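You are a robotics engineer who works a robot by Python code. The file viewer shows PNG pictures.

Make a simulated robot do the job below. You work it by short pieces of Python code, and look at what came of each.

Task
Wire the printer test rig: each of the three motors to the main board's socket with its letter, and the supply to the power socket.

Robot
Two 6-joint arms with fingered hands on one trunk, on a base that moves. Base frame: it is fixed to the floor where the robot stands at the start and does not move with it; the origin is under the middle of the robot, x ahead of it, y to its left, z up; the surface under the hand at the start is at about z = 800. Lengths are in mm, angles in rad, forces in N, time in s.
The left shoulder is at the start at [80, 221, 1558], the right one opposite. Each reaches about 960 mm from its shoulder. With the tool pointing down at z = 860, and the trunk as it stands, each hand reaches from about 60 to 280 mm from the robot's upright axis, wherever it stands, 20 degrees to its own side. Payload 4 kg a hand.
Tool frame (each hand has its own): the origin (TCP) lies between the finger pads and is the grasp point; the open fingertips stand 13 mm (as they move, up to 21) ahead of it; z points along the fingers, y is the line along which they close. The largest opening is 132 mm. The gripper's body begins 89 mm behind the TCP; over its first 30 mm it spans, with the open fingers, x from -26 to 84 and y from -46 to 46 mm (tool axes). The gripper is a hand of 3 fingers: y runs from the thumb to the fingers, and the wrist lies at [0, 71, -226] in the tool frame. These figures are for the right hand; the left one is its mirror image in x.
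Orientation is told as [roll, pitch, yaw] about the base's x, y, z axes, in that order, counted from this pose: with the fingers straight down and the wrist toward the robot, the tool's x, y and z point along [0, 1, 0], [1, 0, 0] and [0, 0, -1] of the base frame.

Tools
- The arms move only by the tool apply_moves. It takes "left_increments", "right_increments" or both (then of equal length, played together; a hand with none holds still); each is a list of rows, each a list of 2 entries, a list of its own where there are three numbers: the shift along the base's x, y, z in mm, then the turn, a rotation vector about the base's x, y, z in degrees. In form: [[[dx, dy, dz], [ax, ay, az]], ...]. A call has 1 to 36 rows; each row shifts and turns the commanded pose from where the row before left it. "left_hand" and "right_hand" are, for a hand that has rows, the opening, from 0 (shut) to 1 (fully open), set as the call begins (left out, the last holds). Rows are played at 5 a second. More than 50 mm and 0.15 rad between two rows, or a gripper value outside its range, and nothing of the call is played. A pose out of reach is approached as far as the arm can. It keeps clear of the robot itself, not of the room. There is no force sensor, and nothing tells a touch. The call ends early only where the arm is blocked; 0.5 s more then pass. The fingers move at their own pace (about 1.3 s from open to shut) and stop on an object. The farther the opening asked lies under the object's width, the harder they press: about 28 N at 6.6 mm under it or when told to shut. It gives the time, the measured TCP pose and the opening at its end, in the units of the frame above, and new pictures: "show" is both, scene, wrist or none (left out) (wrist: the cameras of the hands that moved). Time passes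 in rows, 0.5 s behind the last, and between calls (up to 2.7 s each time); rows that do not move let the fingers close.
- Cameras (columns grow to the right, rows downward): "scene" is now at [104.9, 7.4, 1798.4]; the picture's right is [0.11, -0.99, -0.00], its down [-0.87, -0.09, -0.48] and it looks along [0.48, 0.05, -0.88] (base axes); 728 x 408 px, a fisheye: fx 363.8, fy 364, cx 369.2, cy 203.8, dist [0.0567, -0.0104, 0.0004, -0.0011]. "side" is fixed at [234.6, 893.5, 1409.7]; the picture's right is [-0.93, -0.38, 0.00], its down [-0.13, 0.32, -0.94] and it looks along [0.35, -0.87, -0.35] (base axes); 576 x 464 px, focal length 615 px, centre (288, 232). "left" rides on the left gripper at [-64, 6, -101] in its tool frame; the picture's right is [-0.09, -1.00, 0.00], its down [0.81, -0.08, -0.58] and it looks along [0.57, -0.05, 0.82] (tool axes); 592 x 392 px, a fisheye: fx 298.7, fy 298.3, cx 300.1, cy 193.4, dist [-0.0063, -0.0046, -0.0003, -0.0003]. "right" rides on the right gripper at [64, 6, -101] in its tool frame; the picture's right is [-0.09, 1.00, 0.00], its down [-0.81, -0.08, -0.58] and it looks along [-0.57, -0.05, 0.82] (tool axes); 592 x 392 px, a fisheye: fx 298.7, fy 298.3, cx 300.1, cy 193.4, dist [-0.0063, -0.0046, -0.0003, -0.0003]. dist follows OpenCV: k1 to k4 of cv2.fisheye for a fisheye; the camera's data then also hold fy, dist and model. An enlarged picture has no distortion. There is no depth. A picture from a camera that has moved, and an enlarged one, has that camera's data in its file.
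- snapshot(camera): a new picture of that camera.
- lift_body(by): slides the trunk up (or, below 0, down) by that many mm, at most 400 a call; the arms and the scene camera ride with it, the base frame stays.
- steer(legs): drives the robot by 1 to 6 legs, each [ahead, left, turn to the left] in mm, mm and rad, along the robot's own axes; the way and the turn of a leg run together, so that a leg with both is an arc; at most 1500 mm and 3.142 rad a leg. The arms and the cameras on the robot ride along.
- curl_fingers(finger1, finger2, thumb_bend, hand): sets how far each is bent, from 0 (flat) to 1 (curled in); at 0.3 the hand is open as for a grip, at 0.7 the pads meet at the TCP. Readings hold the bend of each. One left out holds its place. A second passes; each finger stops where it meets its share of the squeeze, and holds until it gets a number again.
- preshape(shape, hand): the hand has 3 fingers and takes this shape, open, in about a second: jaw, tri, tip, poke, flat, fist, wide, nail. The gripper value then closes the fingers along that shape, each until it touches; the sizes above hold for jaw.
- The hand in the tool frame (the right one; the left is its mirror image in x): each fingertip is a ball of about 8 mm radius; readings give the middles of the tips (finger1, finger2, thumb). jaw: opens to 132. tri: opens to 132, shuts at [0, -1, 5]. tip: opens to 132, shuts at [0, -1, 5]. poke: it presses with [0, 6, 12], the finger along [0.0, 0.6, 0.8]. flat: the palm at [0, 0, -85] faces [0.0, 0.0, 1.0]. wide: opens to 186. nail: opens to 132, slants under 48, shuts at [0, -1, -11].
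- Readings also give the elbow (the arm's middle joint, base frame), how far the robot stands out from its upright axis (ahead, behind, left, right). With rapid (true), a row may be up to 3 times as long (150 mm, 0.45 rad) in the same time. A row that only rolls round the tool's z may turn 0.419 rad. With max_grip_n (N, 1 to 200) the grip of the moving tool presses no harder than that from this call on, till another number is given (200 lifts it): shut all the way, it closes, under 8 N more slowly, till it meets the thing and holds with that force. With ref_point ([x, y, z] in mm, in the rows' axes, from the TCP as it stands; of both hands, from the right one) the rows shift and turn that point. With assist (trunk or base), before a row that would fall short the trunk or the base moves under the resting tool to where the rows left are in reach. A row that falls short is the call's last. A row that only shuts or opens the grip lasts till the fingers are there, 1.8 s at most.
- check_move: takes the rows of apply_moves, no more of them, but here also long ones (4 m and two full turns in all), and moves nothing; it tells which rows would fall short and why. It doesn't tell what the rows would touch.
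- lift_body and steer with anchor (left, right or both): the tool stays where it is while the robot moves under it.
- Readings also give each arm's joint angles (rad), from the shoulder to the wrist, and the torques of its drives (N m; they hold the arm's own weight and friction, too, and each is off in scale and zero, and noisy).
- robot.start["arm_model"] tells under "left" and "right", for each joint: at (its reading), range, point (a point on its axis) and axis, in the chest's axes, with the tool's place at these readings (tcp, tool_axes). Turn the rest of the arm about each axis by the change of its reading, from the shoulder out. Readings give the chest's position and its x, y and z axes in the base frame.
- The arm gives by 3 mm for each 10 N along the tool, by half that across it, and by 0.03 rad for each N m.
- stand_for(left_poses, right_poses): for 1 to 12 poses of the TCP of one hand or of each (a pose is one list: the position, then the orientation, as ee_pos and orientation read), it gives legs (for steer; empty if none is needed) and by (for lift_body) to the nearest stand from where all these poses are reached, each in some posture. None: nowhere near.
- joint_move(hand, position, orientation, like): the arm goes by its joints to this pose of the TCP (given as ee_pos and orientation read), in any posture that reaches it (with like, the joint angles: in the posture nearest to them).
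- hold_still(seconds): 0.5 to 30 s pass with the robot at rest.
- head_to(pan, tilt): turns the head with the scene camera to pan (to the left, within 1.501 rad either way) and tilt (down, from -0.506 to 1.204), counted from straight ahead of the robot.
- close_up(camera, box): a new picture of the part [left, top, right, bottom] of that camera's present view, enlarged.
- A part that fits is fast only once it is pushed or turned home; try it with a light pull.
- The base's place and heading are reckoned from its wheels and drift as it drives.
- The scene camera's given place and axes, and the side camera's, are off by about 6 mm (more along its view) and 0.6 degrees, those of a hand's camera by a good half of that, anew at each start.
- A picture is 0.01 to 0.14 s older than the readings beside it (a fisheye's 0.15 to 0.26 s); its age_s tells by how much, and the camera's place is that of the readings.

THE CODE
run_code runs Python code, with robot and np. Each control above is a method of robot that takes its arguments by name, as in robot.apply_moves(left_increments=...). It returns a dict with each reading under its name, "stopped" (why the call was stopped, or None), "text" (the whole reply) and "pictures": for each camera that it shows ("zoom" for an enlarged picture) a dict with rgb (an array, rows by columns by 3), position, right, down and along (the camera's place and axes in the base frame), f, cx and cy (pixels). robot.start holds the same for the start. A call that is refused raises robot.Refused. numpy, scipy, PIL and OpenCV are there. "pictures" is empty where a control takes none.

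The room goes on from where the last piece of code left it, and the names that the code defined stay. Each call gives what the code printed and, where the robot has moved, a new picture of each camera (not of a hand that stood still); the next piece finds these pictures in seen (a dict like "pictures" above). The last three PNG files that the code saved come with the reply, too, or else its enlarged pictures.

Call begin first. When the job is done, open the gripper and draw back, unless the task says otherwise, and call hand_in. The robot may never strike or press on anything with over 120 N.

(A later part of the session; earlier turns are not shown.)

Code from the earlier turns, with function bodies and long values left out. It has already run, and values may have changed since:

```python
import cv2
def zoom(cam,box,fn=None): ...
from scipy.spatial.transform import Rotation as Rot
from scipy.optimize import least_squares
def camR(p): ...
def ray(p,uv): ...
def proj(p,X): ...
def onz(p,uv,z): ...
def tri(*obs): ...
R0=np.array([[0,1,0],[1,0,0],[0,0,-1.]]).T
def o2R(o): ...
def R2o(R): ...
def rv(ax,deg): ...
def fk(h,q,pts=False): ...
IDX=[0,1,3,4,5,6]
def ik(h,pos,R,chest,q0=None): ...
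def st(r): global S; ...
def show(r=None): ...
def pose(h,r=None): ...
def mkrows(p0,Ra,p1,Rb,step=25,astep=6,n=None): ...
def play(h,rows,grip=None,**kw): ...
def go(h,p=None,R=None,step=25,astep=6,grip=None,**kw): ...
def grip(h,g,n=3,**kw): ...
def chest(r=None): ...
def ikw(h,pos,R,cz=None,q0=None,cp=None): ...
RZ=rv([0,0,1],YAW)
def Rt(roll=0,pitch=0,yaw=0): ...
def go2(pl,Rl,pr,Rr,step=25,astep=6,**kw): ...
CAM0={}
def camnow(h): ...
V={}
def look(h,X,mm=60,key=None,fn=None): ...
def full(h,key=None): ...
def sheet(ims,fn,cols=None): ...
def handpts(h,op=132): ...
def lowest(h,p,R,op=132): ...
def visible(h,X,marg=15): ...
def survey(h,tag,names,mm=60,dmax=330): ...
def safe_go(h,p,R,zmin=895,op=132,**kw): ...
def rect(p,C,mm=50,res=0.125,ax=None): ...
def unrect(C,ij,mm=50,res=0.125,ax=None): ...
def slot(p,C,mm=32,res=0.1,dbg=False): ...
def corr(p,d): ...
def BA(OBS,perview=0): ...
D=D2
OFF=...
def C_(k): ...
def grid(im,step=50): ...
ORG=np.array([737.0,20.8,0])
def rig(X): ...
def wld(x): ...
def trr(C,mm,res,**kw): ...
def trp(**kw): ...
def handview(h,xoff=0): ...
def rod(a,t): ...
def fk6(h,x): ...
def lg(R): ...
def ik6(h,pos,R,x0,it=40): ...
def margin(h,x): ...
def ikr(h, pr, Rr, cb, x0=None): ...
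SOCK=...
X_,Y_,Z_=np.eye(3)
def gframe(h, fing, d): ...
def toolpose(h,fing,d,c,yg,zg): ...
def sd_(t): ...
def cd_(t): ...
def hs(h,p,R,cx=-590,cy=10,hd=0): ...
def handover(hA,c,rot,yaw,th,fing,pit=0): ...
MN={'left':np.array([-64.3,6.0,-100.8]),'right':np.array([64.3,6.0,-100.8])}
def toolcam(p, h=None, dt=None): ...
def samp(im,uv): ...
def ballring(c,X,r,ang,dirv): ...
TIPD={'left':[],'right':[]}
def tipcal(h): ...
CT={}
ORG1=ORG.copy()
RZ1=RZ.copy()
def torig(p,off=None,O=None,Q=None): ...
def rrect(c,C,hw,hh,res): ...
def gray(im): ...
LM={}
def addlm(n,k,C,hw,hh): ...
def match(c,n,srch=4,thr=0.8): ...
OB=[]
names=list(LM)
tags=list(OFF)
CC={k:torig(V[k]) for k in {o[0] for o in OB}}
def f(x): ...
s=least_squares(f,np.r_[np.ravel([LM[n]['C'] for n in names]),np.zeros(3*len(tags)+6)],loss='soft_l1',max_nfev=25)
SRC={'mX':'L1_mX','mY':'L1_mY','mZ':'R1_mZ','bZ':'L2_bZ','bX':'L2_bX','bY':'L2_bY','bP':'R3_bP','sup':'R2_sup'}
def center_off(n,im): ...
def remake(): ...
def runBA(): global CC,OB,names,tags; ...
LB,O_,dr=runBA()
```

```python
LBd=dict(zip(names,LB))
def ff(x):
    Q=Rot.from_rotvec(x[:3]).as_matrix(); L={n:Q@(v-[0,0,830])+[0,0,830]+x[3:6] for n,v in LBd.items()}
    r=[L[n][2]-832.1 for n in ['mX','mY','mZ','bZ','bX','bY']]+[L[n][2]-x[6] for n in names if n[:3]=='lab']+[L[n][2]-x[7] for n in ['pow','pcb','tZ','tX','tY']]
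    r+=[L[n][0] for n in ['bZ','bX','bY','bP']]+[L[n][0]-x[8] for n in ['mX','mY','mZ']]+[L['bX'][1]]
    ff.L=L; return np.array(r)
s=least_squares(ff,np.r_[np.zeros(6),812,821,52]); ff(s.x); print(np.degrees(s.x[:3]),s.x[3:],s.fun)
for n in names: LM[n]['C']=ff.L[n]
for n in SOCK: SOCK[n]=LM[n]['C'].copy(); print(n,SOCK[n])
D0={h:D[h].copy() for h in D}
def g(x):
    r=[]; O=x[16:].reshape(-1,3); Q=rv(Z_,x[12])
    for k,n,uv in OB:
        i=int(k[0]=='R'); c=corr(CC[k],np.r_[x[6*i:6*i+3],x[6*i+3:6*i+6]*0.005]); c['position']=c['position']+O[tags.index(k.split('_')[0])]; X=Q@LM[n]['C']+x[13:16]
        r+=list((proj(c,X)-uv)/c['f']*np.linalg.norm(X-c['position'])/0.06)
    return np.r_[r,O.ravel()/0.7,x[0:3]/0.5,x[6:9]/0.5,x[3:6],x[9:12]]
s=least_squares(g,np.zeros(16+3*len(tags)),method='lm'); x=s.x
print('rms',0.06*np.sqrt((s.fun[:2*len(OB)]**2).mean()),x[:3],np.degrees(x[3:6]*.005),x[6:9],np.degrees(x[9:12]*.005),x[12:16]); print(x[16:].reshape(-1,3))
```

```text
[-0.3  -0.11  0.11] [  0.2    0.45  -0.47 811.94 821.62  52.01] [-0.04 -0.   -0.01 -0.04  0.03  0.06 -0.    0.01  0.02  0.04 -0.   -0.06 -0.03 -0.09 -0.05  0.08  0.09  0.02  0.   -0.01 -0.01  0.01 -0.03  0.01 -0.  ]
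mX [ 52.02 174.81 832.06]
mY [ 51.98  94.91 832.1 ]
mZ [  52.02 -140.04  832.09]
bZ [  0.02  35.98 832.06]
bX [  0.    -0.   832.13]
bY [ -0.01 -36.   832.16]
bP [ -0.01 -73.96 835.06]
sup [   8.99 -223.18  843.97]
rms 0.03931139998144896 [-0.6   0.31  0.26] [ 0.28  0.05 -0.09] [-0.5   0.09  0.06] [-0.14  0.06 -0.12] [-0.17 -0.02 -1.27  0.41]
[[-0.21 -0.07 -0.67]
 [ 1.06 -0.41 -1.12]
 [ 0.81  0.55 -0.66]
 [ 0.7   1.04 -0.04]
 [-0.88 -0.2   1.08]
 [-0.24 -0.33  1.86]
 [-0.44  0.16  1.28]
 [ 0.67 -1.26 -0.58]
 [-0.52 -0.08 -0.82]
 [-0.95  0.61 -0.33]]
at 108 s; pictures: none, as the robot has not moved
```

```python
for i,h in enumerate(['left','right']):
    D[h]=D0[h]+np.r_[x[6*i:6*i+3],x[6*i+3:6*i+6]*0.005]; CT[h]=MN[h]+CAM0[h]['R']@D[h][:3]
ORG=ORG1+RZ1@x[13:16]; YAW=6.6+x[12]; RZ=rv(Z_,YAW); ORG1b=ORG.copy(); RZ1b=RZ.copy()
OFF={t:rv(Z_,-x[12])@o for t,o in zip(tags,x[16:].reshape(-1,3))}
print(CT,ORG,YAW)
def old(k): return torig(V[k],OFF[k.split('_')[0]],ORG1b,RZ1b)
from scipy.spatial import ConvexHull
import itertools
def cbox(w,t,a0,a1,ch):
    P=[]
    for sx,sy,sz in itertools.product([-1,1],repeat=3):
        c=np.array([sx*w/2,sy*t/2,(a0+a1)/2+sz*(a1-a0)/2]); s=np.array([sx,sy,sz])*ch
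        for k in range(3): m=np.ones(3); m[k]=0; P.append(c-s*m)
    return np.array(P)
def cyl(prof,n=32):
    a=np.arange(n)*2*np.pi/n
    return np.vstack([np.c_[r*np.cos(a),r*np.sin(a),np.full(n,z)] for r,z in prof])
DIM={'w':np.array([16,10,18,13.3,4.7,7,8.4,5.5,5.]),'k':np.array([5.5,23,2.5,9,3,6.])}
def parts(kind,d=None):
    d=DIM[kind] if d is None else d
    if kind=='w': return [cbox(d[0],d[1],-d[2],0,0.9),cbox(d[3],d[4],-0.5,d[5],0.5),cbox(d[6],d[7],-d[2]-d[8],-d[2]+0.8,0.9)]
    return [cyl([(d[0],0),(d[0],-d[1]+1.5),(d[0]-1.2,-d[1])]),cyl([(d[2],0),(d[2],d[3])]),cyl([(d[4],-d[1]),(d[4],-d[1]-d[5])])]
def occl(c,X,sph):
    if sph is None or len(sph)==0: return np.zeros(len(X),bool)
    o=c['position']; v=X-o; d=np.linalg.norm(v,axis=1); v=v/d[:,None]; q=sph[:,:3]-o; s=v@q.T
    dist=np.sqrt(np.maximum((q**2).sum(1)[None]-s**2,0))
    return ((dist<sph[:,3]+1.0)&(s<d[:,None]+0.3*sph[:,3])&(s>0)).any(1)
def outline(c,kind,p,R,d=None,sph=None,ds=0.6,use=(0,1,2)):
    PP=parts(kind,d); UV=[proj(c,P@R.T+p) for P in PP]; HH=[ConvexHull(u) for u in UV]; out=[]; H,W=c['rgb'].shape[:2]
    pix=np.linalg.norm(p-c['position'])/c['f']
    for k in use:
        vs=HH[k].vertices
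        for i,j in zip(vs,np.roll(vs,-1)):
            e=UV[k][j]-UV[k][i]; L=np.linalg.norm(e); n=int(L*pix/ds+0.5)
            if n<1: continue
            u=(np.arange(n)+.5)/n; uv=UV[k][i]+u[:,None]*e; X=(PP[k][i]+u[:,None]*(PP[k][j]-PP[k][i]))@R.T+p
            ok=(uv[:,0]>8)&(uv[:,0]<W-8)&(uv[:,1]>8)&(uv[:,1]<H-8)&~occl(c,X,sph)
            for m in range(len(PP)):
                if m!=k: ok&=(uv@HH[m].equations[:,:2].T+HH[m].equations[:,2]).max(1)>0.4/pix
            nr=np.array([e[1],-e[0]])/L
            for a,b in zip(u[ok],uv[ok]): out.append((k,i,j,a,b[0],b[1],nr[0],nr[1]))
    return np.array(out).reshape(-1,8),pix
def fitplug(cs,kind,p,R,sp=3.,sr=8.,sph=None,fitdim=False,srch=(2.5,1.5,0.8,0.5),prior=None,use=(0,1,2),verbose=True):
    p0=np.array(p,float); R0_=R.copy(); d=DIM[kind].copy(); x=np.zeros(6+(len(d) if fitdim else 0)); sp=np.ones(3)*sp; sr=np.ones(3)*sr
    un=lambda x:(p0+x[:3],Rot.from_rotvec(np.radians(x[3:6])).as_matrix()@R0_,d+x[6:] if fitdim else d)
    ims=[cv2.GaussianBlur(c['rgb'].astype(np.float32),(0,0),1.0) for c in cs]
    for sw in srch:
        p,R,dd=un(x); E=[]
        for c,im in zip(cs,ims):
            o,pix=outline(c,kind,p,R,dd,sph,use=use)
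            if len(o)==0: E.append(None); continue
            t=np.arange(-sw/pix-1,sw/pix+1.1,0.5); s=samp(im,o[None,:,4:6]+t[:,None,None]*o[None,:,6:8])
            g=np.linalg.norm(np.gradient(np.log(s+25),axis=0),axis=2)*np.exp(-0.5*(t*pix/sw/1.0)**2)[:,None]; k=g.argmax(0); w=g.max(0)
            E.append((o,o[:,4:6]+t[k][:,None]*o[:,6:8],np.clip(w/0.02,0,1),pix))
        def f(x):
            p,R,dd=un(x); PP=parts(kind,dd); A=np.vstack(PP); st_=np.cumsum([0]+[len(q) for q in PP]); r=[]
            for c,e in zip(cs,E):
                if e is None: continue
                o,tg,w,pix=e; b=st_[o[:,0].astype(int)]; X=A[b+o[:,1].astype(int)]*(1-o[:,3:4])+A[b+o[:,2].astype(int)]*o[:,3:4]
                r.append(((proj(c,X@R.T+p).reshape(-1,2)-tg)*o[:,6:8]).sum(1)*pix*w/max(0.08,sw/5))
            f.n=sum(len(q) for q in r)
            return np.concatenate(r+[np.repeat(np.r_[x[:3]/sp,x[3:6]/sr,x[6:]/1.5,prior(p,R) if prior else []],9)/1.5])
        s=least_squares(f,x,loss='cauchy'); x=s.x
    p,R,dd=un(x); res=np.abs(s.fun[:f.n]); 
    if verbose: print('fit n',f.n,'inl',round(float((res<1.5).mean()),2),'p',p,'w',R[:,0].round(3).tolist(),'a',R[:,2].round(3).tolist(),dd if fitdim else '')
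    return (p,R,dd) if fitdim else (p,R)
def overlay(c,kind,p,R,sph=None,col=(255,0,255),im=None,d=None):
    im=c['rgb'].copy() if im is None else im
    for o in outline(c,kind,p,R,d,sph,ds=0.7)[0]: cv2.circle(im,(int(o[4]*4-2),int(o[5]*4-2)),5,col,-1,cv2.LINE_AA,2)
    return im
def flat(yaw):  # plug lying flat, nose toward this heading (deg)
    a=np.array([cd_(yaw),sd_(yaw),0]); return np.array([np.cross(Z_,a),Z_,a]).T
cs=[old(k) for k in ['L1_kgl','L2_kgl','L4_kgl','L0_kgl']]
pw,Rw,dw=fitplug(cs,'w',[-109,184.5,817],flat(90),fitdim=True)
pk,Rk,dk=fitplug(cs[1:],'k',[-83.5,186,817.5],flat(90),fitdim=True)
sheet([overlay(c,'k',pk,Rk,d=dk,im=overlay(c,'w',pw,Rw,d=dw)) for c in cs],'a.png',2)
```

```text
{'left': array([ -64.3 ,    4.77, -104.15]), 'right': array([  59.75,    9.13, -101.77])} [737.13  19.53   0.41] 6.430895203277442
fit n 892 inl 0.83 p [-108.96  183.49  816.29] w [-1.0, -0.006, 0.006] a [-0.006, 1.0, -0.013] [16.17 10.07 18.17 13.05  5.44  6.67  8.78  4.42  3.91]
fit n 615 inl 0.77 p [-83.31 184.03 817.5 ] w [-1.0, 0.003, -0.031] a [0.003, 1.0, -0.01] [ 5.99 21.78  2.37  9.18  3.11  5.85]
at 108 s; pictures: a.png
```

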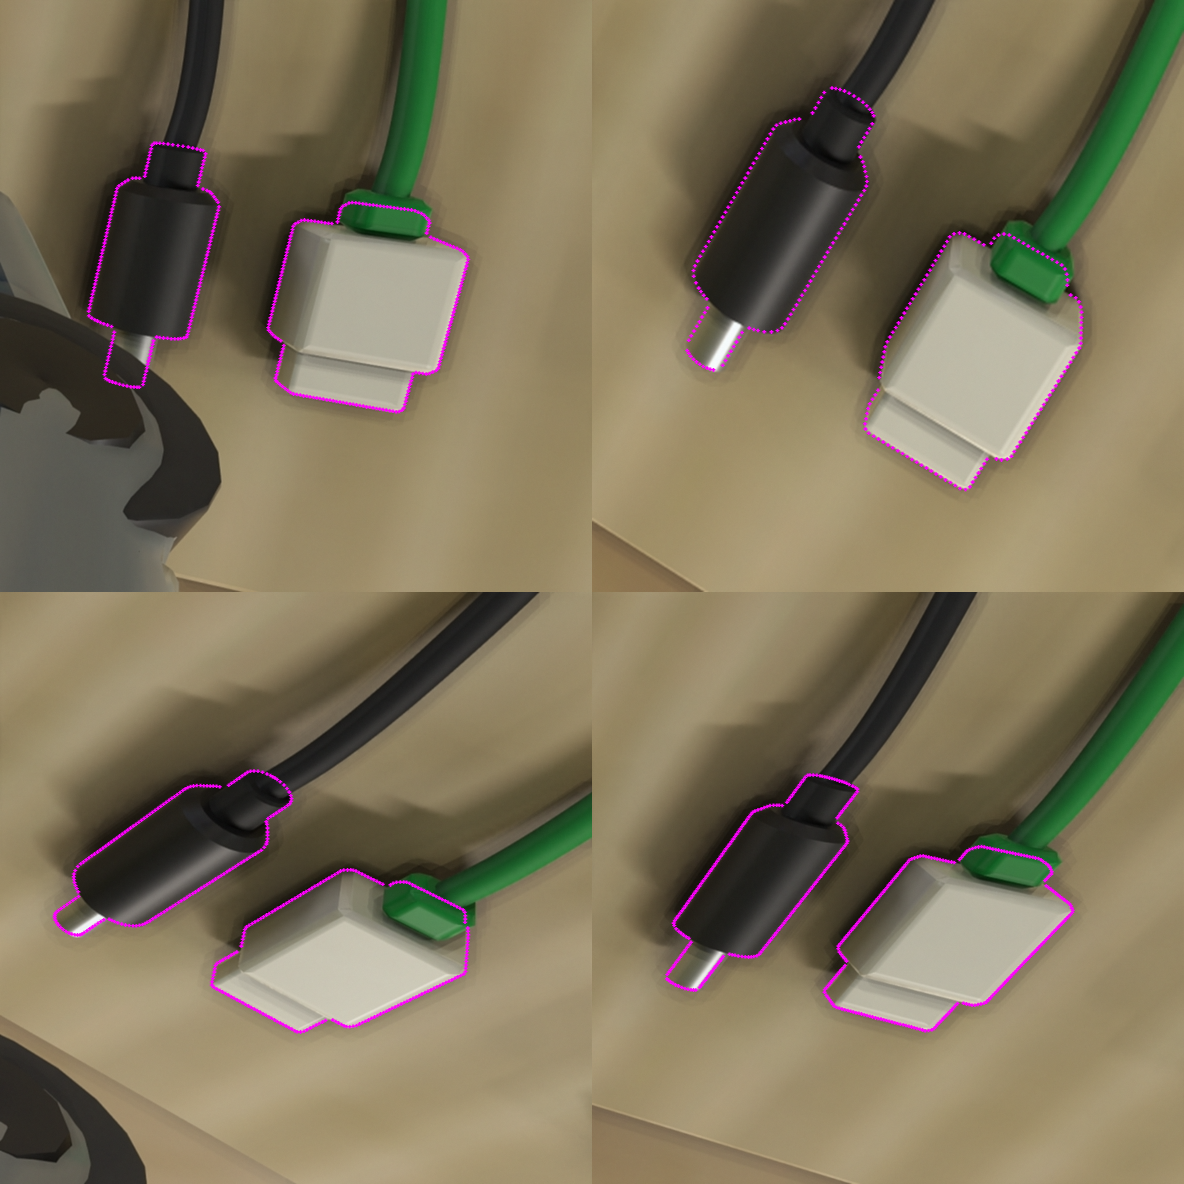

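```python
DIM['w']=np.array([16,10,18,13,4.6,6.9,8.8,5.4,5.2]); DIM['k']=np.array([6,22,2.45,9.1,3.1,5.9])
FB=[0,0.3,0.5,0.65,0.7,0.85,1.0]
FT=np.array([[65,-53,88,-30,103,-13],[66,-54,75,-19,74.2,5],[60,-47.5,54.3,-13.5,41.4,5.3],[45.3,-41,33.3,-8.5,16.3,5.5],[41,-40,26,-8,8,5],[33,-39,9,-14,-13.3,-17],[30,-39,-4.7,-29.5,-22.3,-44]])
TB=[0,0.3,0.5,0.65,0.7,0.76]
TT=np.array([[-65,-55,-88,-28,-103,-13],[-59,-48.5,-70,-14.6,-75,3.8],[-53,-45,-46,-14,-41.6,3.9],[-47,-43,-28.7,-13,-17.6,4.3],[-44,-42,-22,-12,-9,4],[-40,-41,-15,-15,0,-1]])
def chain(pts,rad,ds=4):
    o=[]
    for i in range(len(pts)-1):
        n=max(2,int(np.linalg.norm(pts[i+1]-pts[i])/ds))
        for u in np.linspace(0,1,n,endpoint=(i==len(pts)-2)): o.append(np.r_[pts[i]+(pts[i+1]-pts[i])*u,rad[i]+(rad[i+1]-rad[i])*u])
    return o
def hsph(h,b,tips=None):
    s=1 if h=='right' else -1; o=[]
    for i in range(3):
        B,T=(FB,FT) if i<2 else (TB,TT); v=[np.interp(b[i],B,T[:,k]) for k in range(6)]; x=[12*s,-12*s,0][i]
        P=np.array([[x,30 if i<2 else -31,-88],[x,v[0],v[1]],[x,v[2],v[3]],[x,v[4],v[5]]],float)
        if tips is not None: dlt=np.r_[0,np.array(tips[i][1:])-P[3,1:]]; P[3]+=dlt; P[2]+=0.7*dlt
        o+=chain(P,[10.5,11.5,9.8,8] if i<2 else [12,13,9.6,9.1])
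    o+=[(0,22,-108,27),(0,-22,-108,27),(0,0,-108,27),(0,0,-132,42),(0,22,-160,36),(0,45,-190,36),(0,71,-226,58),(24*s,0,-103,14),(24*s,0,-90,8),(45*s,6,-115,10),(68*s,6,-111,21)]
    return np.array(o,float)
def place(sp,p,R): return np.c_[sp[:,:3]@R.T+p,sp[:,3]]
BOX={'table':(-300,400,-600,480,700,800),'rig':(-197,122,-258,226,800,812),'pcb':(-56,16,-99,60,812,822),'chips':(-42,-28,-52,42,822,828),'bP':(-8,8,-82,-66,820,835),'sup':(-9,116,-254,-192.5,812,844)}
for n in ['bZ','bX','bY']: BOX[n]=(-10.5,10.5,SOCK[n][1]-9.3,SOCK[n][1]+9.3,820,832.1)
for n in ['mX','mY','mZ']:
    y=SOCK[n][1]; BOX[n]=(41.7,70,y-9.4,y+9.4,812,832.1); BOX[n+'m']=(72.5,115,y-21.2,y+21.2,812,852); BOX[n+'s']=(90,98,y-4,y+4,852,876); BOX[n+'f']=(68,120,y-25.5,y+25.5,812,819)
def clear(sp,skip=()):
    best=(1e9,None)
    for n,b in BOX.items():
        if n in skip: continue
        lo=np.array(b[0::2]); hi=np.array(b[1::2]); d=np.linalg.norm(np.maximum(np.maximum(lo-sp[:,:3],sp[:,:3]-hi),0),axis=1)-sp[:,3]
        if d.min()<best[0]: best=(round(float(d.min()),1),n)
    return best
def gap(a,b): return float((np.linalg.norm(a[:,None,:3]-b[None,:,:3],axis=2)-a[:,None,3]-b[None,:,3]).min())
LOC={}; other={'left':'right','right':'left'}
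def rp(h):
    t,R=pose(h); p=rig(t); R=RZ.T@R
    if h in LOC and np.linalg.norm(LOC[h]['read']-p)<0.45 and Rot.from_matrix(LOC[h]['R']@R.T).magnitude()<0.012: return LOC[h]['p'].copy(),LOC[h]['R'].copy()
    return p,R
def cursph(h): return place(hsph(h,S[h+'_bend'],S[h+'_fingertips']),*rp(h))
def cb_():
    c,C=chest(); return np.r_[rig(c),np.degrees(np.arctan2(C[1,0],C[0,0]))-YAW]
def pathchk(h,wps,b=None,skip=(),cb=None,start=None,x=None,oth=True):
    p0,Ra=start or rp(h); x=np.array(S[h+'_joint angles'])[IDX] if x is None else x; cb=cb_() if cb is None else cb
    sp=hsph(h,b if b is not None else S[h+'_bend']); osp=cursph(other[h]) if oth is True else oth; m=9; cl=(1e9,''); g=1e9
    for p,R in wps:
        w=Rot.from_matrix(R@Ra.T).as_rotvec(); n=int(max(2,np.linalg.norm(p-p0)/10,np.degrees(np.linalg.norm(w))/4))
        for u in np.linspace(0,1,n+1)[1:]:
            pp=p0+(p-p0)*u; RR=Rot.from_rotvec(w*u).as_matrix()@Ra; x,s=ikr(h,pp,RR,cb,x); m=min(m,s); q=place(sp,pp,RR); cl=min(cl,clear(q,skip))
            if osp is not None: g=min(g,gap(q,osp))
        p0,Ra=np.array(p,float),R
    return round(float(m),3),cl,round(g,1),x
def rows_(h,wps,step,astep):
    p0,Ra=rp(h); rows=[]
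    for p,R in wps: rows+=mkrows(wld(p0),RZ@Ra,wld(p),RZ@R,step,astep); p0,Ra=p,R
    return rows
def mv(h,*wps,step=20,astep=5,minc=3,ming=3,skip=(),force=False,grip=None,b=None,minm=0,**kw):
    wps=[(np.array(p,float),R) for p,R in wps]; m,cl,g,x=pathchk(h,wps,b=b,skip=skip)
    if not force and (m<minm or cl[0]<minc or g<ming): raise RuntimeError('path %s margin %s clear %s gap %s q %s'%(h,m,cl,g,x))
    r=play(h,rows_(h,wps,step,astep),grip,**kw); LOC.pop(h,None); p1,Rb=rp(h); e=p1-wps[-1][0]; ea=np.degrees(Rot.from_matrix(Rb@wps[-1][1].T).magnitude())
    print('mv',h,'margin',m,'clear',cl,'gap',g,'err',e,round(ea,1))
    if r.get('stopped') or np.linalg.norm(e)>6 or ea>3: raise RuntimeError('move fell short: '+r['text'][-400:])
    return r
def nudge(h,d=(0,0,0),w=(0,0,0),n=None,grip=None,**kw):
    d=RZ@np.array(d,float); w=RZ@np.array(w,float); n=n or int(max(1,np.ceil(np.linalg.norm(d)/5),np.ceil(np.linalg.norm(w)/3)))
    r=play(h,[[list(map(float,d/n)),list(map(float,w/n))]]*n,grip,**kw); LOC.pop(h,None); return r
def rawzoom(h,c,X,mm):
    uv=proj(c,X); s=max(c['f']*mm/np.linalg.norm(np.array(X)-c['position'])/2,8); W,H=c['rgb'].shape[1::-1]
    box=[max(0,uv[0]-s),max(0,uv[1]-s),min(W,uv[0]+s),min(H,uv[1]+s)]
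    p=robot.close_up(camera=h,box=[int(round(b)) for b in box])['pictures']['zoom']; p['h']=h; return p
def loc(h,nz=3,srch=4,settle=0.5,excl=(),verbose=True):
    if settle: st(robot.hold_still(seconds=settle))
    p=full(h); c=torig(p); sph=np.vstack([cursph('left'),cursph('right')]); ob=[]
    for n,l in LM.items():
        if n in excl: continue
        cs_=l['C']+np.array([[0,0,0],[l['hh'],l['hw'],0],[-l['hh'],l['hw'],0],[l['hh'],-l['hw'],0],[-l['hh'],-l['hw'],0]])*0.8
        if occl(c,cs_,sph).any(): continue
        m=match(c,n,srch,0.75)
        if m: ob.append((n,m[0],m[1],0.25))
    ch=[]; cand=sorted(ob,key=lambda o:np.linalg.norm(o[1]-c['position']))[:12]
    while cand and len(ch)<nz:
        dirs=[(o[1]-c['position'])/np.linalg.norm(o[1]-c['position']) for o in cand]
        k=0 if not ch else int(np.argmax([min(np.linalg.norm(d-e) for e in ch)/np.linalg.norm(o[1]-c['position']) for d,o in zip(dirs,cand)]))
        o=cand.pop(k); ch.append(dirs[k]); z=torig(rawzoom(h,c,o[1],55))
        for n in LM:
            m=None if n in excl else match(z,n,srch,0.9)
            if m: ob.append((n,m[0],m[1],0.05))
    def f(x):
        r=[]
        for n,X,_,sg in ob:
            d=X-c['position']; L=np.linalg.norm(d); r+=list(np.cross(LM[n]['C']-c['position']-x,d/L)/(sg*L/170+0.02))
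        return np.r_[r,np.repeat(x/(1.0 if srch<=4 else 5),4)/2]
    s=least_squares(f,np.zeros(3),loss='soft_l1'); off=s.x; c['position']=c['position']+off
    R=camR(c)@(CAM0[h]['R']@Rot.from_rotvec(D[h][3:]).as_matrix()).T; U,_,Vt=np.linalg.svd(R); R=U@Vt; t=c['position']-R@CT[h]
    LOC[h]=dict(p=t,R=R,off=off,c=c,read=rig(pose(h)[0]),ob=ob)
    if verbose: print('loc',h,t,'off',off,'sd',np.sqrt(np.diag(np.linalg.inv(s.jac.T@s.jac))),'vs read',t-LOC[h]['read'],'n',len(ob),'res',round(float(np.median(np.abs(s.fun))),2))
    return t,R
def zm(h,X,mm=60): return torig(rawzoom(h,LOC[h]['c'],X,mm),LOC[h]['off'])
def RT(roll=0,pitch=0,yaw=0): return rv(Z_,yaw)@rv(Y_,pitch)@rv(X_,roll)@R0
show(); print(cb_())
mv('left',([30,130,950],RT(-20,-30)),grip=0.6); loc('left',srch=8)
mv('right',([30,-150,950],RT(20,-30)),grip=0.6); loc('right',srch=8)
```

```text
left [759.9, 281.3, 975.2] [  0.11 -30.42   6.59] 25.8 jaw [0.077, 0.312, 0.0, 1.504, -0.016, -1.984, -0.08]
right [832.2, -301.2, 975.3] [ -0.11 -32.2    6.7 ] 27.1 jaw [0.213, 0.325, 0.0, 1.484, -0.033, -1.939, -0.223]
chest [171.8, -49.7, 1504.6] base [169.5, -48.4, 0.118] t 108.5
[-569.52   -5.48 1504.19    0.23]
mv left margin 0.032 clear (80.5, 'mXs') gap 325.0 err [ 3.27 -2.46 -0.81] 0.3
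loc left [ 33.07 127.01 949.66] off [ 0.27 -0.78 -0.47] sd [0.05 0.04 0.14] vs read [-0.29 -0.42  0.57] n 18 res 0.2
mv right margin 0.058 clear (78.5, 'mZs') gap 182.9 err [ 0.02 -0.34  0.29] 0.5
loc right [  30.31 -150.2   949.19] off [ 0.45 -1.33 -0.55] sd [0.05 0.04 0.15] vs read [ 0.39  0.23 -1.1 ] n 15 res 0.16
at 114 s; pictures: scene, right, left, side, 273_zoom.png, 274_zoom.png, 275_zoom.png
```

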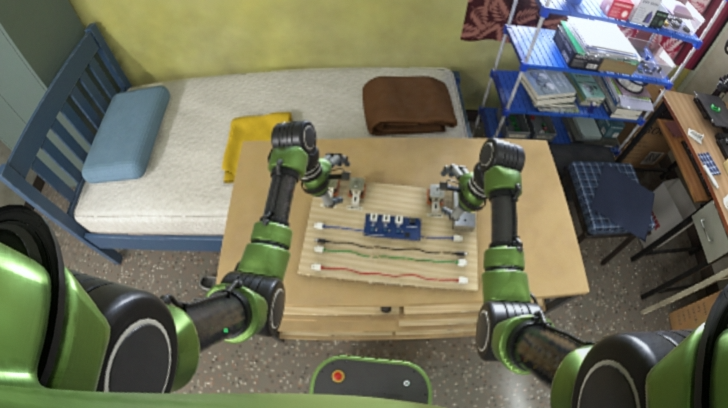

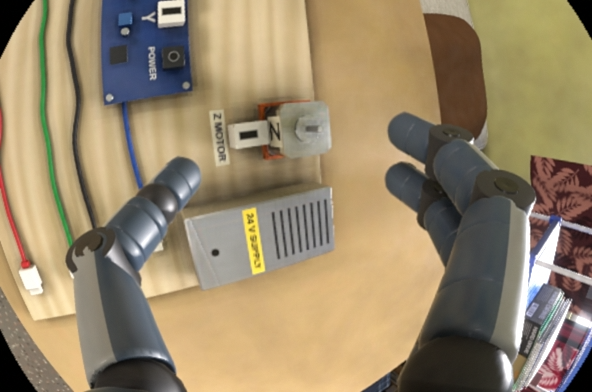

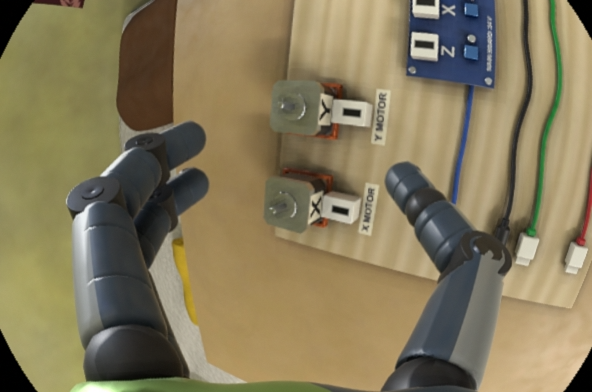

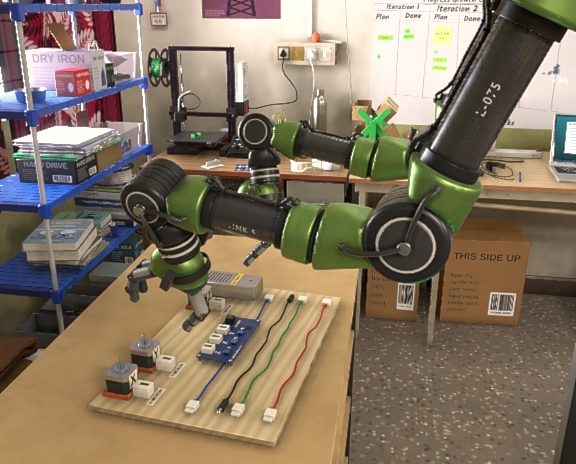

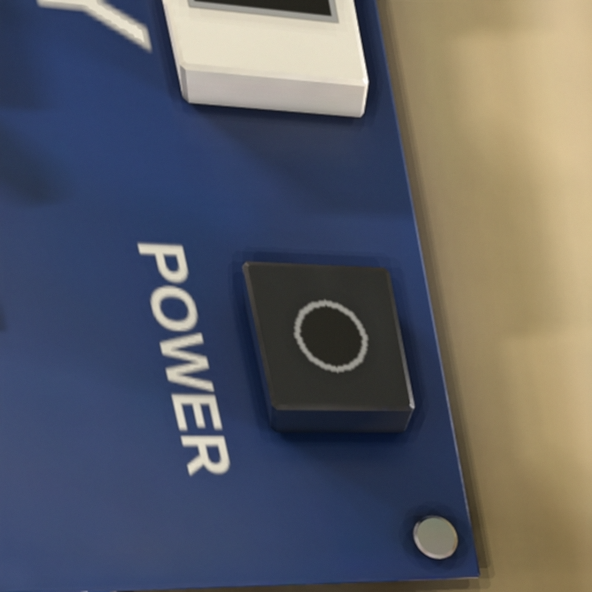

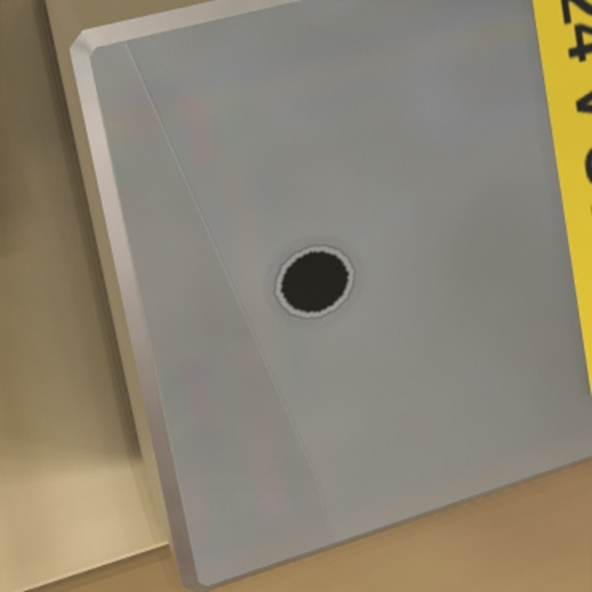

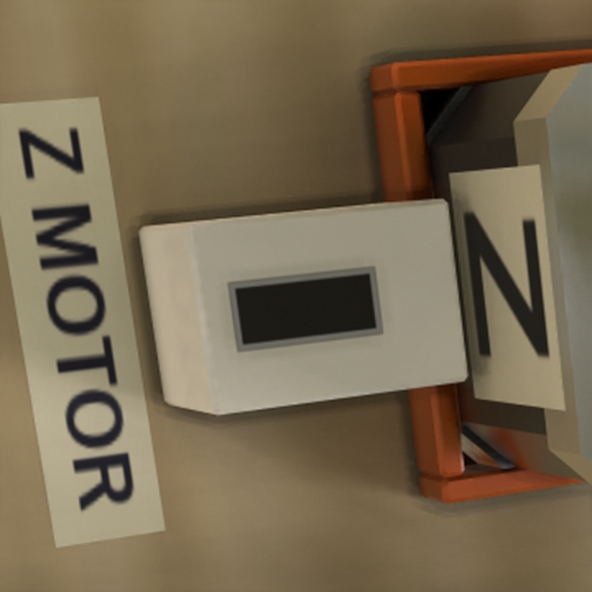

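```python
ORG=ORG-RZ@np.array([0.3,-0.9,-0.3])
for cz in [1515,1530,1545,1560]:
    print(cz,[round(ikr('left',[-36,190,z],RT(0,p),[-569.5,-6,cz])[1],2) for z,p in [(825,0),(840,0),(840,-3),(860,-5),(860,-10),(880,-12)]],[round(ikr('right',[-38,-160,z],RT(0,p),[-569.5,-6,cz])[1],2) for z,p in [(825,0),(840,0)]])
st(robot.lift_body(by=36)); LOC.clear(); print(cb_())
mv('right',([-40,-200,960],RT(20,-35)))
mv('left',([-36,195,880],RT(0,-15)),grip=0.3)
loc('left'); c=zm('left',[-36,190,817],60)
P=fitplug([c],'w',[-36,197,817],flat(90),sp=[4,4,0.2],sr=[0.7,0.7,8],sph=cursph('left'),srch=(4,2.5,1.5,0.8,0.5))
sheet([overlay(c,'w',*P,sph=cursph('left'))],'a.png')
```

```text
1515 [np.float64(0.13), np.float64(0.05), np.float64(0.06), np.float64(-0.03), np.float64(0.03), np.float64(-0.05)] [np.float64(0.14), np.float64(0.06)]
1530 [np.float64(0.16), np.float64(0.13), np.float64(0.12), np.float64(0.04), np.float64(0.08), np.float64(0.03)] [np.float64(0.13), np.float64(0.14)]
1545 [np.float64(-0.4), np.float64(0.16), np.float64(0.2), np.float64(0.1), np.float64(0.14), np.float64(0.08)] [np.float64(-0.49), np.float64(0.13)]
1560 [np.float64(-1.06), np.float64(-0.4), np.float64(0.18), np.float64(0.17), np.float64(0.19), np.float64(0.13)] [np.float64(-1.11), np.float64(-0.49)]
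[-566.11   -5.52 1538.39    0.23]
mv right margin 0.084 clear (96.9, 'sup') gap 189.1 err [ 0.73 -0.86  1.09] 0.1
mv left margin 0.076 clear (42.2, 'rig') gap 247.6 err [1.   0.05 0.99] 0.3
loc left [-35.76 194.6  881.98] off [ 0.74 -0.59  0.43] sd [0.22 0.1  0.35] vs read [-0.81 -0.04  0.69] n 8 res 0.21
fit n 149 inl 0.88 p [-37.34 195.75 817.09] w [-1.0, -0.005, 0.005] a [-0.005, 1.0, -0.003]
at 119 s; pictures: scene, right, left, side, a.png
```

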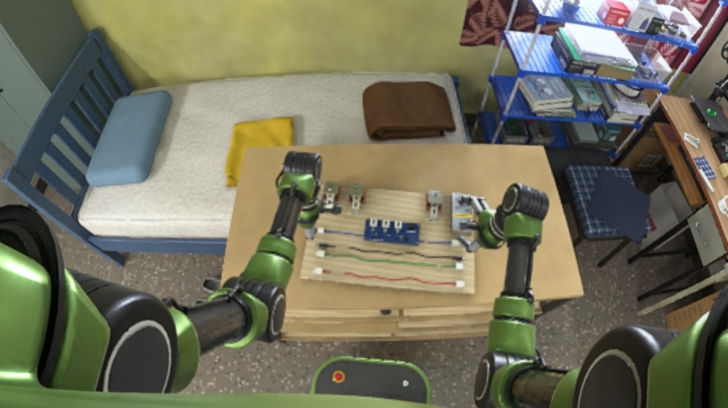

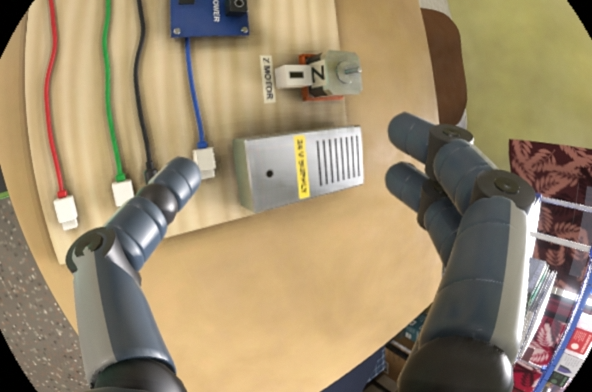

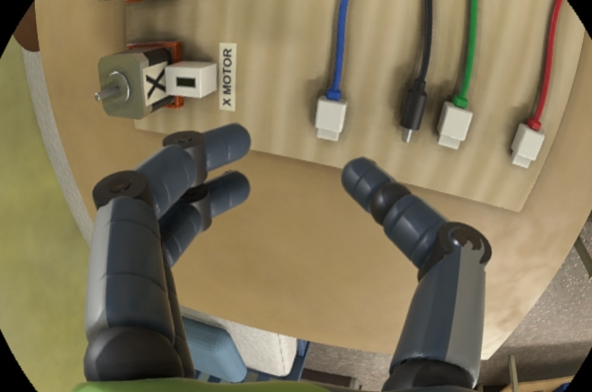

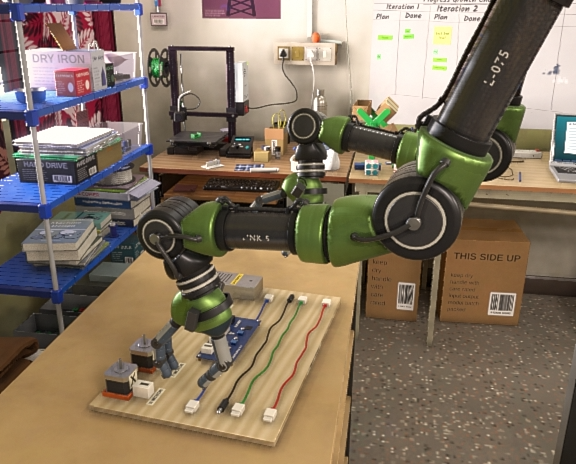

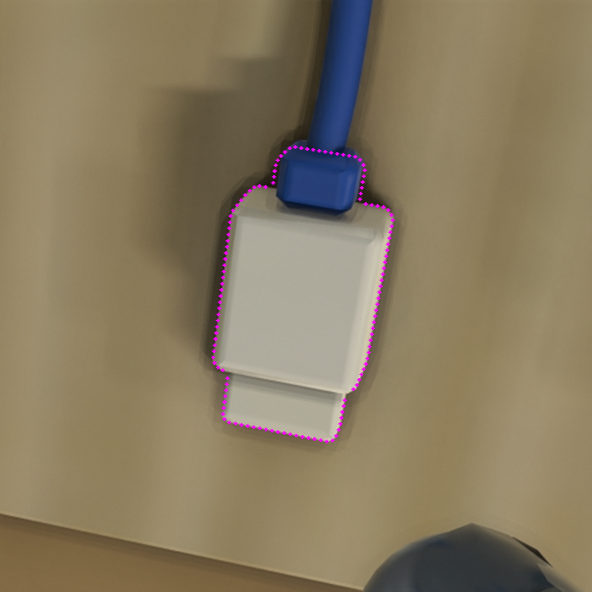

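```python
def pickpose(h,P,dz=0,da=-9,pit=-2):
    p,R=P; a=R[:,2]; s=1 if h=='left' else -1; yaw=np.degrees(np.arctan2(a[1],a[0]))-90*s; yaw=(yaw+180)%360-180
    Rr=RT(0,pit,yaw); c=p+a*da; t=c-Rr@[0,0,5.]; t[2]=812+14.0+dz
    return t,Rr
t,R=pickpose('left',P,3)
grip('left',0.21,n=2)
mv('left',(t+[0,0,18],RT(0,-5)),(t,R),minc=1,step=8,astep=3)
loc('left'); c=zm('left',P[0]+[0,-9,0],70)
P=fitplug([c],'w',*P,sp=[2,2,0.2],sr=[0.7,0.7,8],sph=cursph('left'))
print(S['left_fingertips'],S['left_opening'],LOC['left']['R'])
s_=look('side',wld(P[0]+[0,-9,5]),110)
sheet([overlay(c,'w',*P,sph=cursph('left')),s_],'a.png')
```

```text
mv left margin 0.086 clear (2.9, 'rig') gap 274.5 err [ 0.54  0.17 -1.81] 0.4
loc left [-38.25 186.62 828.  ] off [0.22 0.6  0.56] sd [0.17 0.1  0.23] vs read [-1.13 -0.32  0.61] n 6 res 0.2
fit n 143 inl 0.8 p [-37.28 195.82 817.17] w [-1.0, -0.002, 0.005] a [-0.002, 1.0, -0.009] 
[[-12.0, 22.5, 5.2], [11.2, 21.2, 4.5], [-0.5, -23.4, 3.2]] 28.2 [[ 0.    1.    0.03]
 [ 1.   -0.   -0.01]
 [-0.01  0.03 -1.  ]]
at 123 s; pictures: scene, left, side, a.png
```

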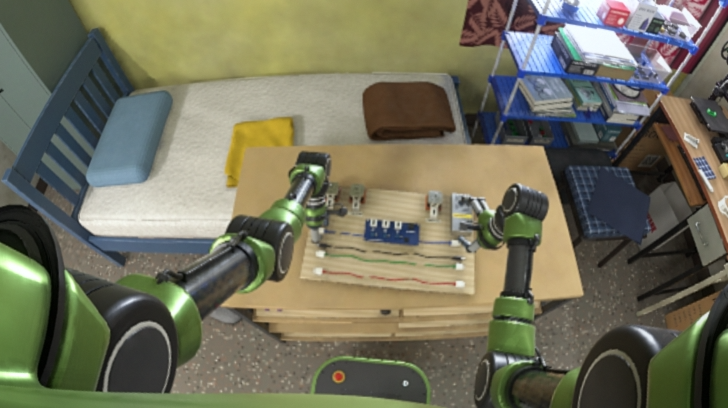

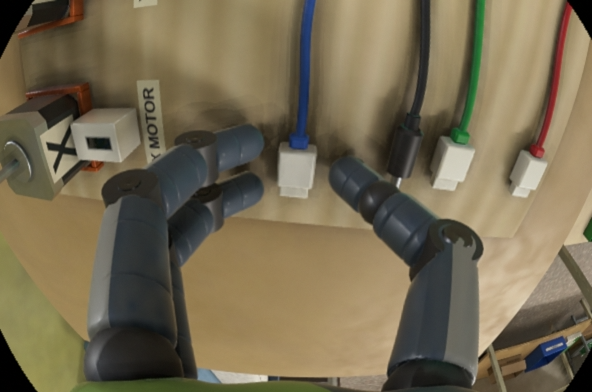

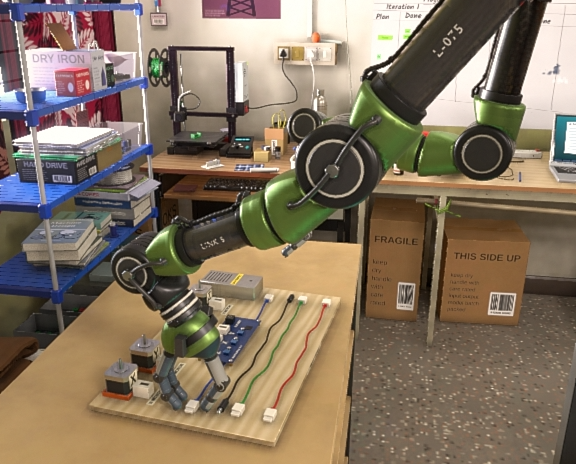

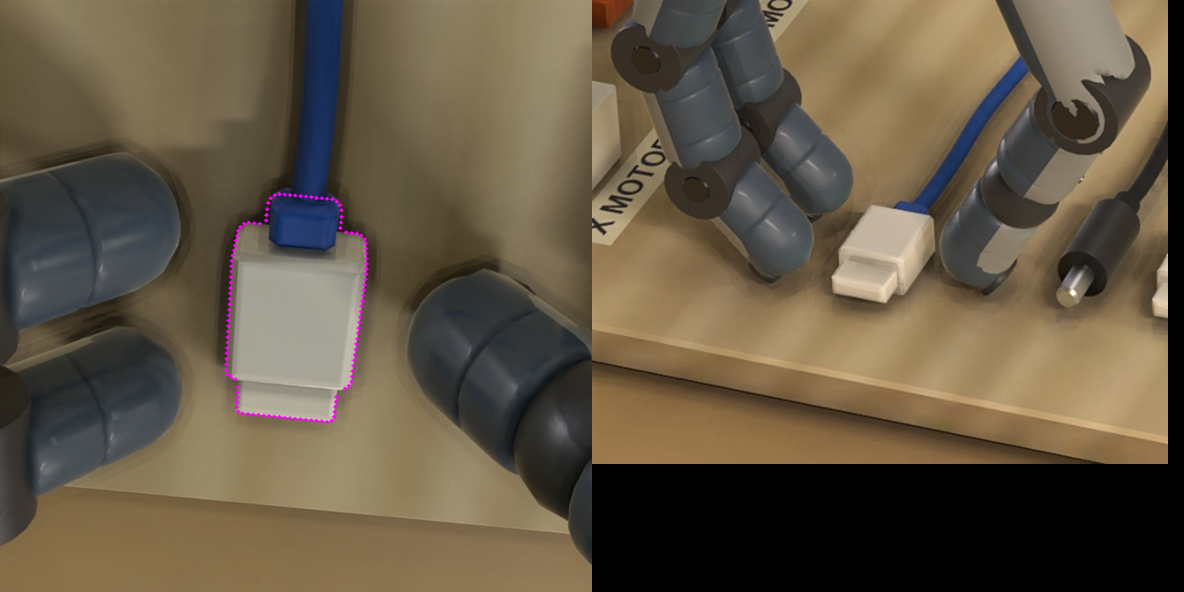

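```python
t,R=pickpose('left',P,0); p,_=rp('left'); print(t-p,cb_())
nudge('left',t-p,n=2); loc('left',nz=2)
r=grip('left',0.0,n=5,max_grip_n=8); print(r['left_opening'],r['left_fingertips'],r['left_bend'])
loc('left',nz=2); c=zm('left',P[0]+[0,-9,0],70); c0=c
P1=fitplug([c],'w',*P,sp=[2,2,1],sr=[6,6,8],sph=cursph('left')); o1=overlay(c,'w',*P1,sph=cursph('left'))
nudge('left',[0,0,5],n=2); r=S; print(r['left_opening'],r['left_fingertips'],r['left_bend'])
loc('left',nz=2); c=zm('left',P[0]+[0,-9,4],70)
P2=fitplug([c],'w',P1[0]+[0,0,5],P1[1],sp=[2,2,2],sr=[6,6,8],sph=cursph('left'))
s_=look('side',wld(P[0]+[0,-9,5]),80)
sheet([o1,overlay(c,'w',*P2,sph=cursph('left')),s_],'a.png')
```

```text
[ 0.82  0.2  -2.  ] [-567.34   -5.69 1539.19    0.23]
loc left [-37.82 186.71 827.55] off [0.6  0.44 0.63] sd [0.17 0.1  0.23] vs read [-0.82 -0.52  0.56] n 6 res 0.22
11.7 [[-12.1, 12.4, 5.2], [12.5, 11.0, 4.7], [-0.5, -17.2, 3.8]] [0.68, 0.68, 0.65]
loc left [-37.9  186.67 827.26] off [-0.75 -0.23  0.59] sd [0.15 0.1  0.21] vs read [-0.79 -0.37  0.26] n 7 res 0.13
fit n 81 inl 0.7 p [-40.2  195.72 817.19] w [-0.997, -0.073, 0.026] a [-0.074, 0.997, -0.015] 
11.2 [[-12.1, 12.4, 5.2], [12.5, 11.0, 4.7], [-0.8, -15.4, 4.4]] [0.68, 0.68, 0.65]
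loc left [-37.26 186.15 831.18] off [ 0.35 -0.32 -0.53] sd [0.15 0.1  0.22] vs read [ 0.36 -0.84  0.58] n 7 res 0.17
fit n 76 inl 0.68 p [-39.2  195.2  821.17] w [-0.997, -0.076, 0.035] a [-0.076, 0.997, -0.01]
at 128 s; pictures: scene, left, side, a.png
```

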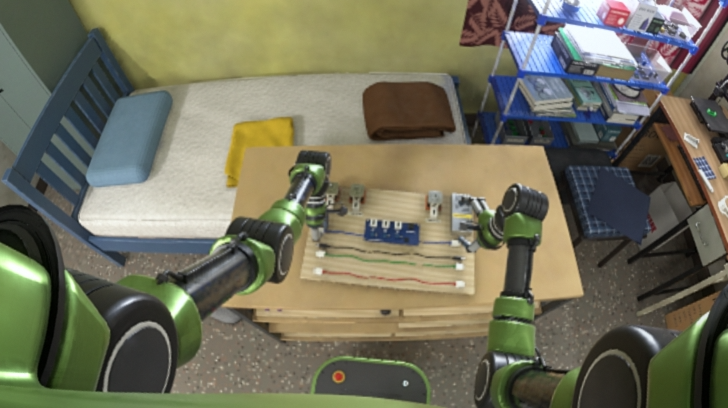

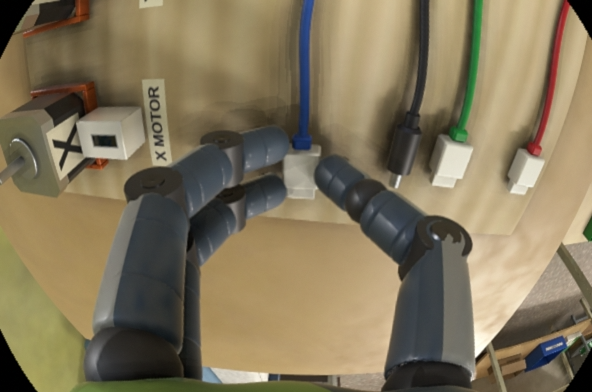

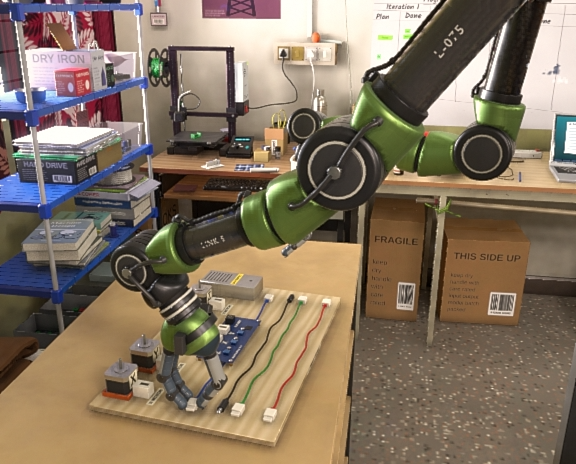

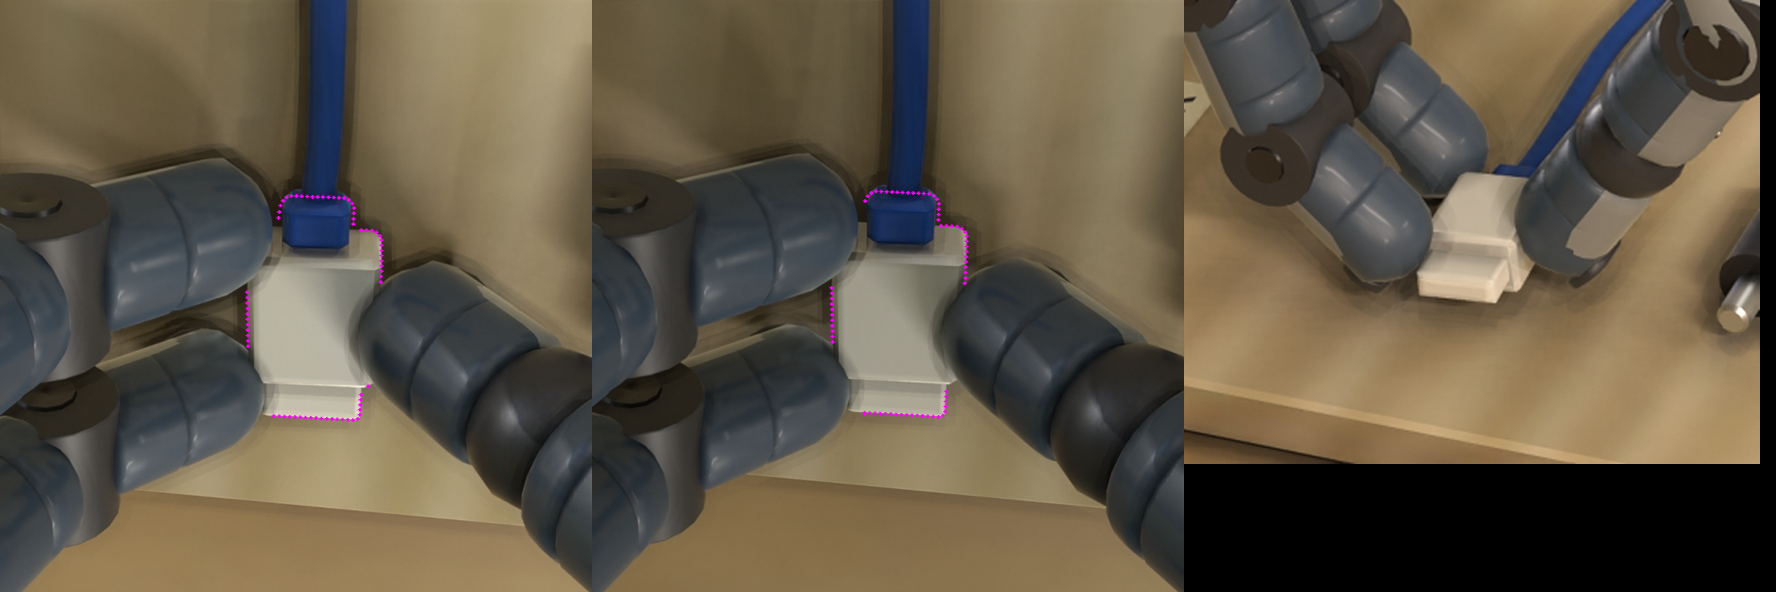

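```python
def inhand(h,P):
    t,R=rp(h); return R.T@(P[0]-t),R.T@P[1]
def fromhand(h,G,tp=None):
    t,R=tp or rp(h); return t+R@G[0],R@G[1]
G=inhand('left',P2); print(G)
nudge('left',[0,42,2],n=10); print(S['left_opening'],S['left_fingertips'])
loc('left',nz=2); Pp=fromhand('left',G); c=zm('left',Pp[0]+[0,-9,0],70)
P3=fitplug([c],'w',*Pp,sp=[2,2,1],sr=[6,6,8],sph=cursph('left')); print(inhand('left',P3)[0])
s_=look('side',wld([-40,0,820]),420)
sheet([overlay(c,'w',*P3,sph=cursph('left')),s_,full('right')],'a.png')
```

```text
(array([ 9.1 , -2.28,  9.88]), array([[-0.08,  0.01,  1.  ],
       [-0.99,  0.07, -0.08],
       [-0.07, -1.  ,  0.  ]]))
12.2 [[-11.6, 11.7, 5.2], [12.5, 11.0, 4.7], [-0.2, -17.6, 4.3]]
loc left [-37.09 229.28 833.3 ] off [-0.62 -0.02 -0.23] sd [0.15 0.03 0.25] vs read [-0.42 -0.99  0.41] n 6 res 0.11
fit n 77 inl 0.75 p [-39.83 240.02 820.69] w [-0.997, -0.072, 0.004] a [-0.071, 0.988, 0.14] 
[10.8  -3.12 12.47]
at 131 s; pictures: scene, left, side, a.png
```

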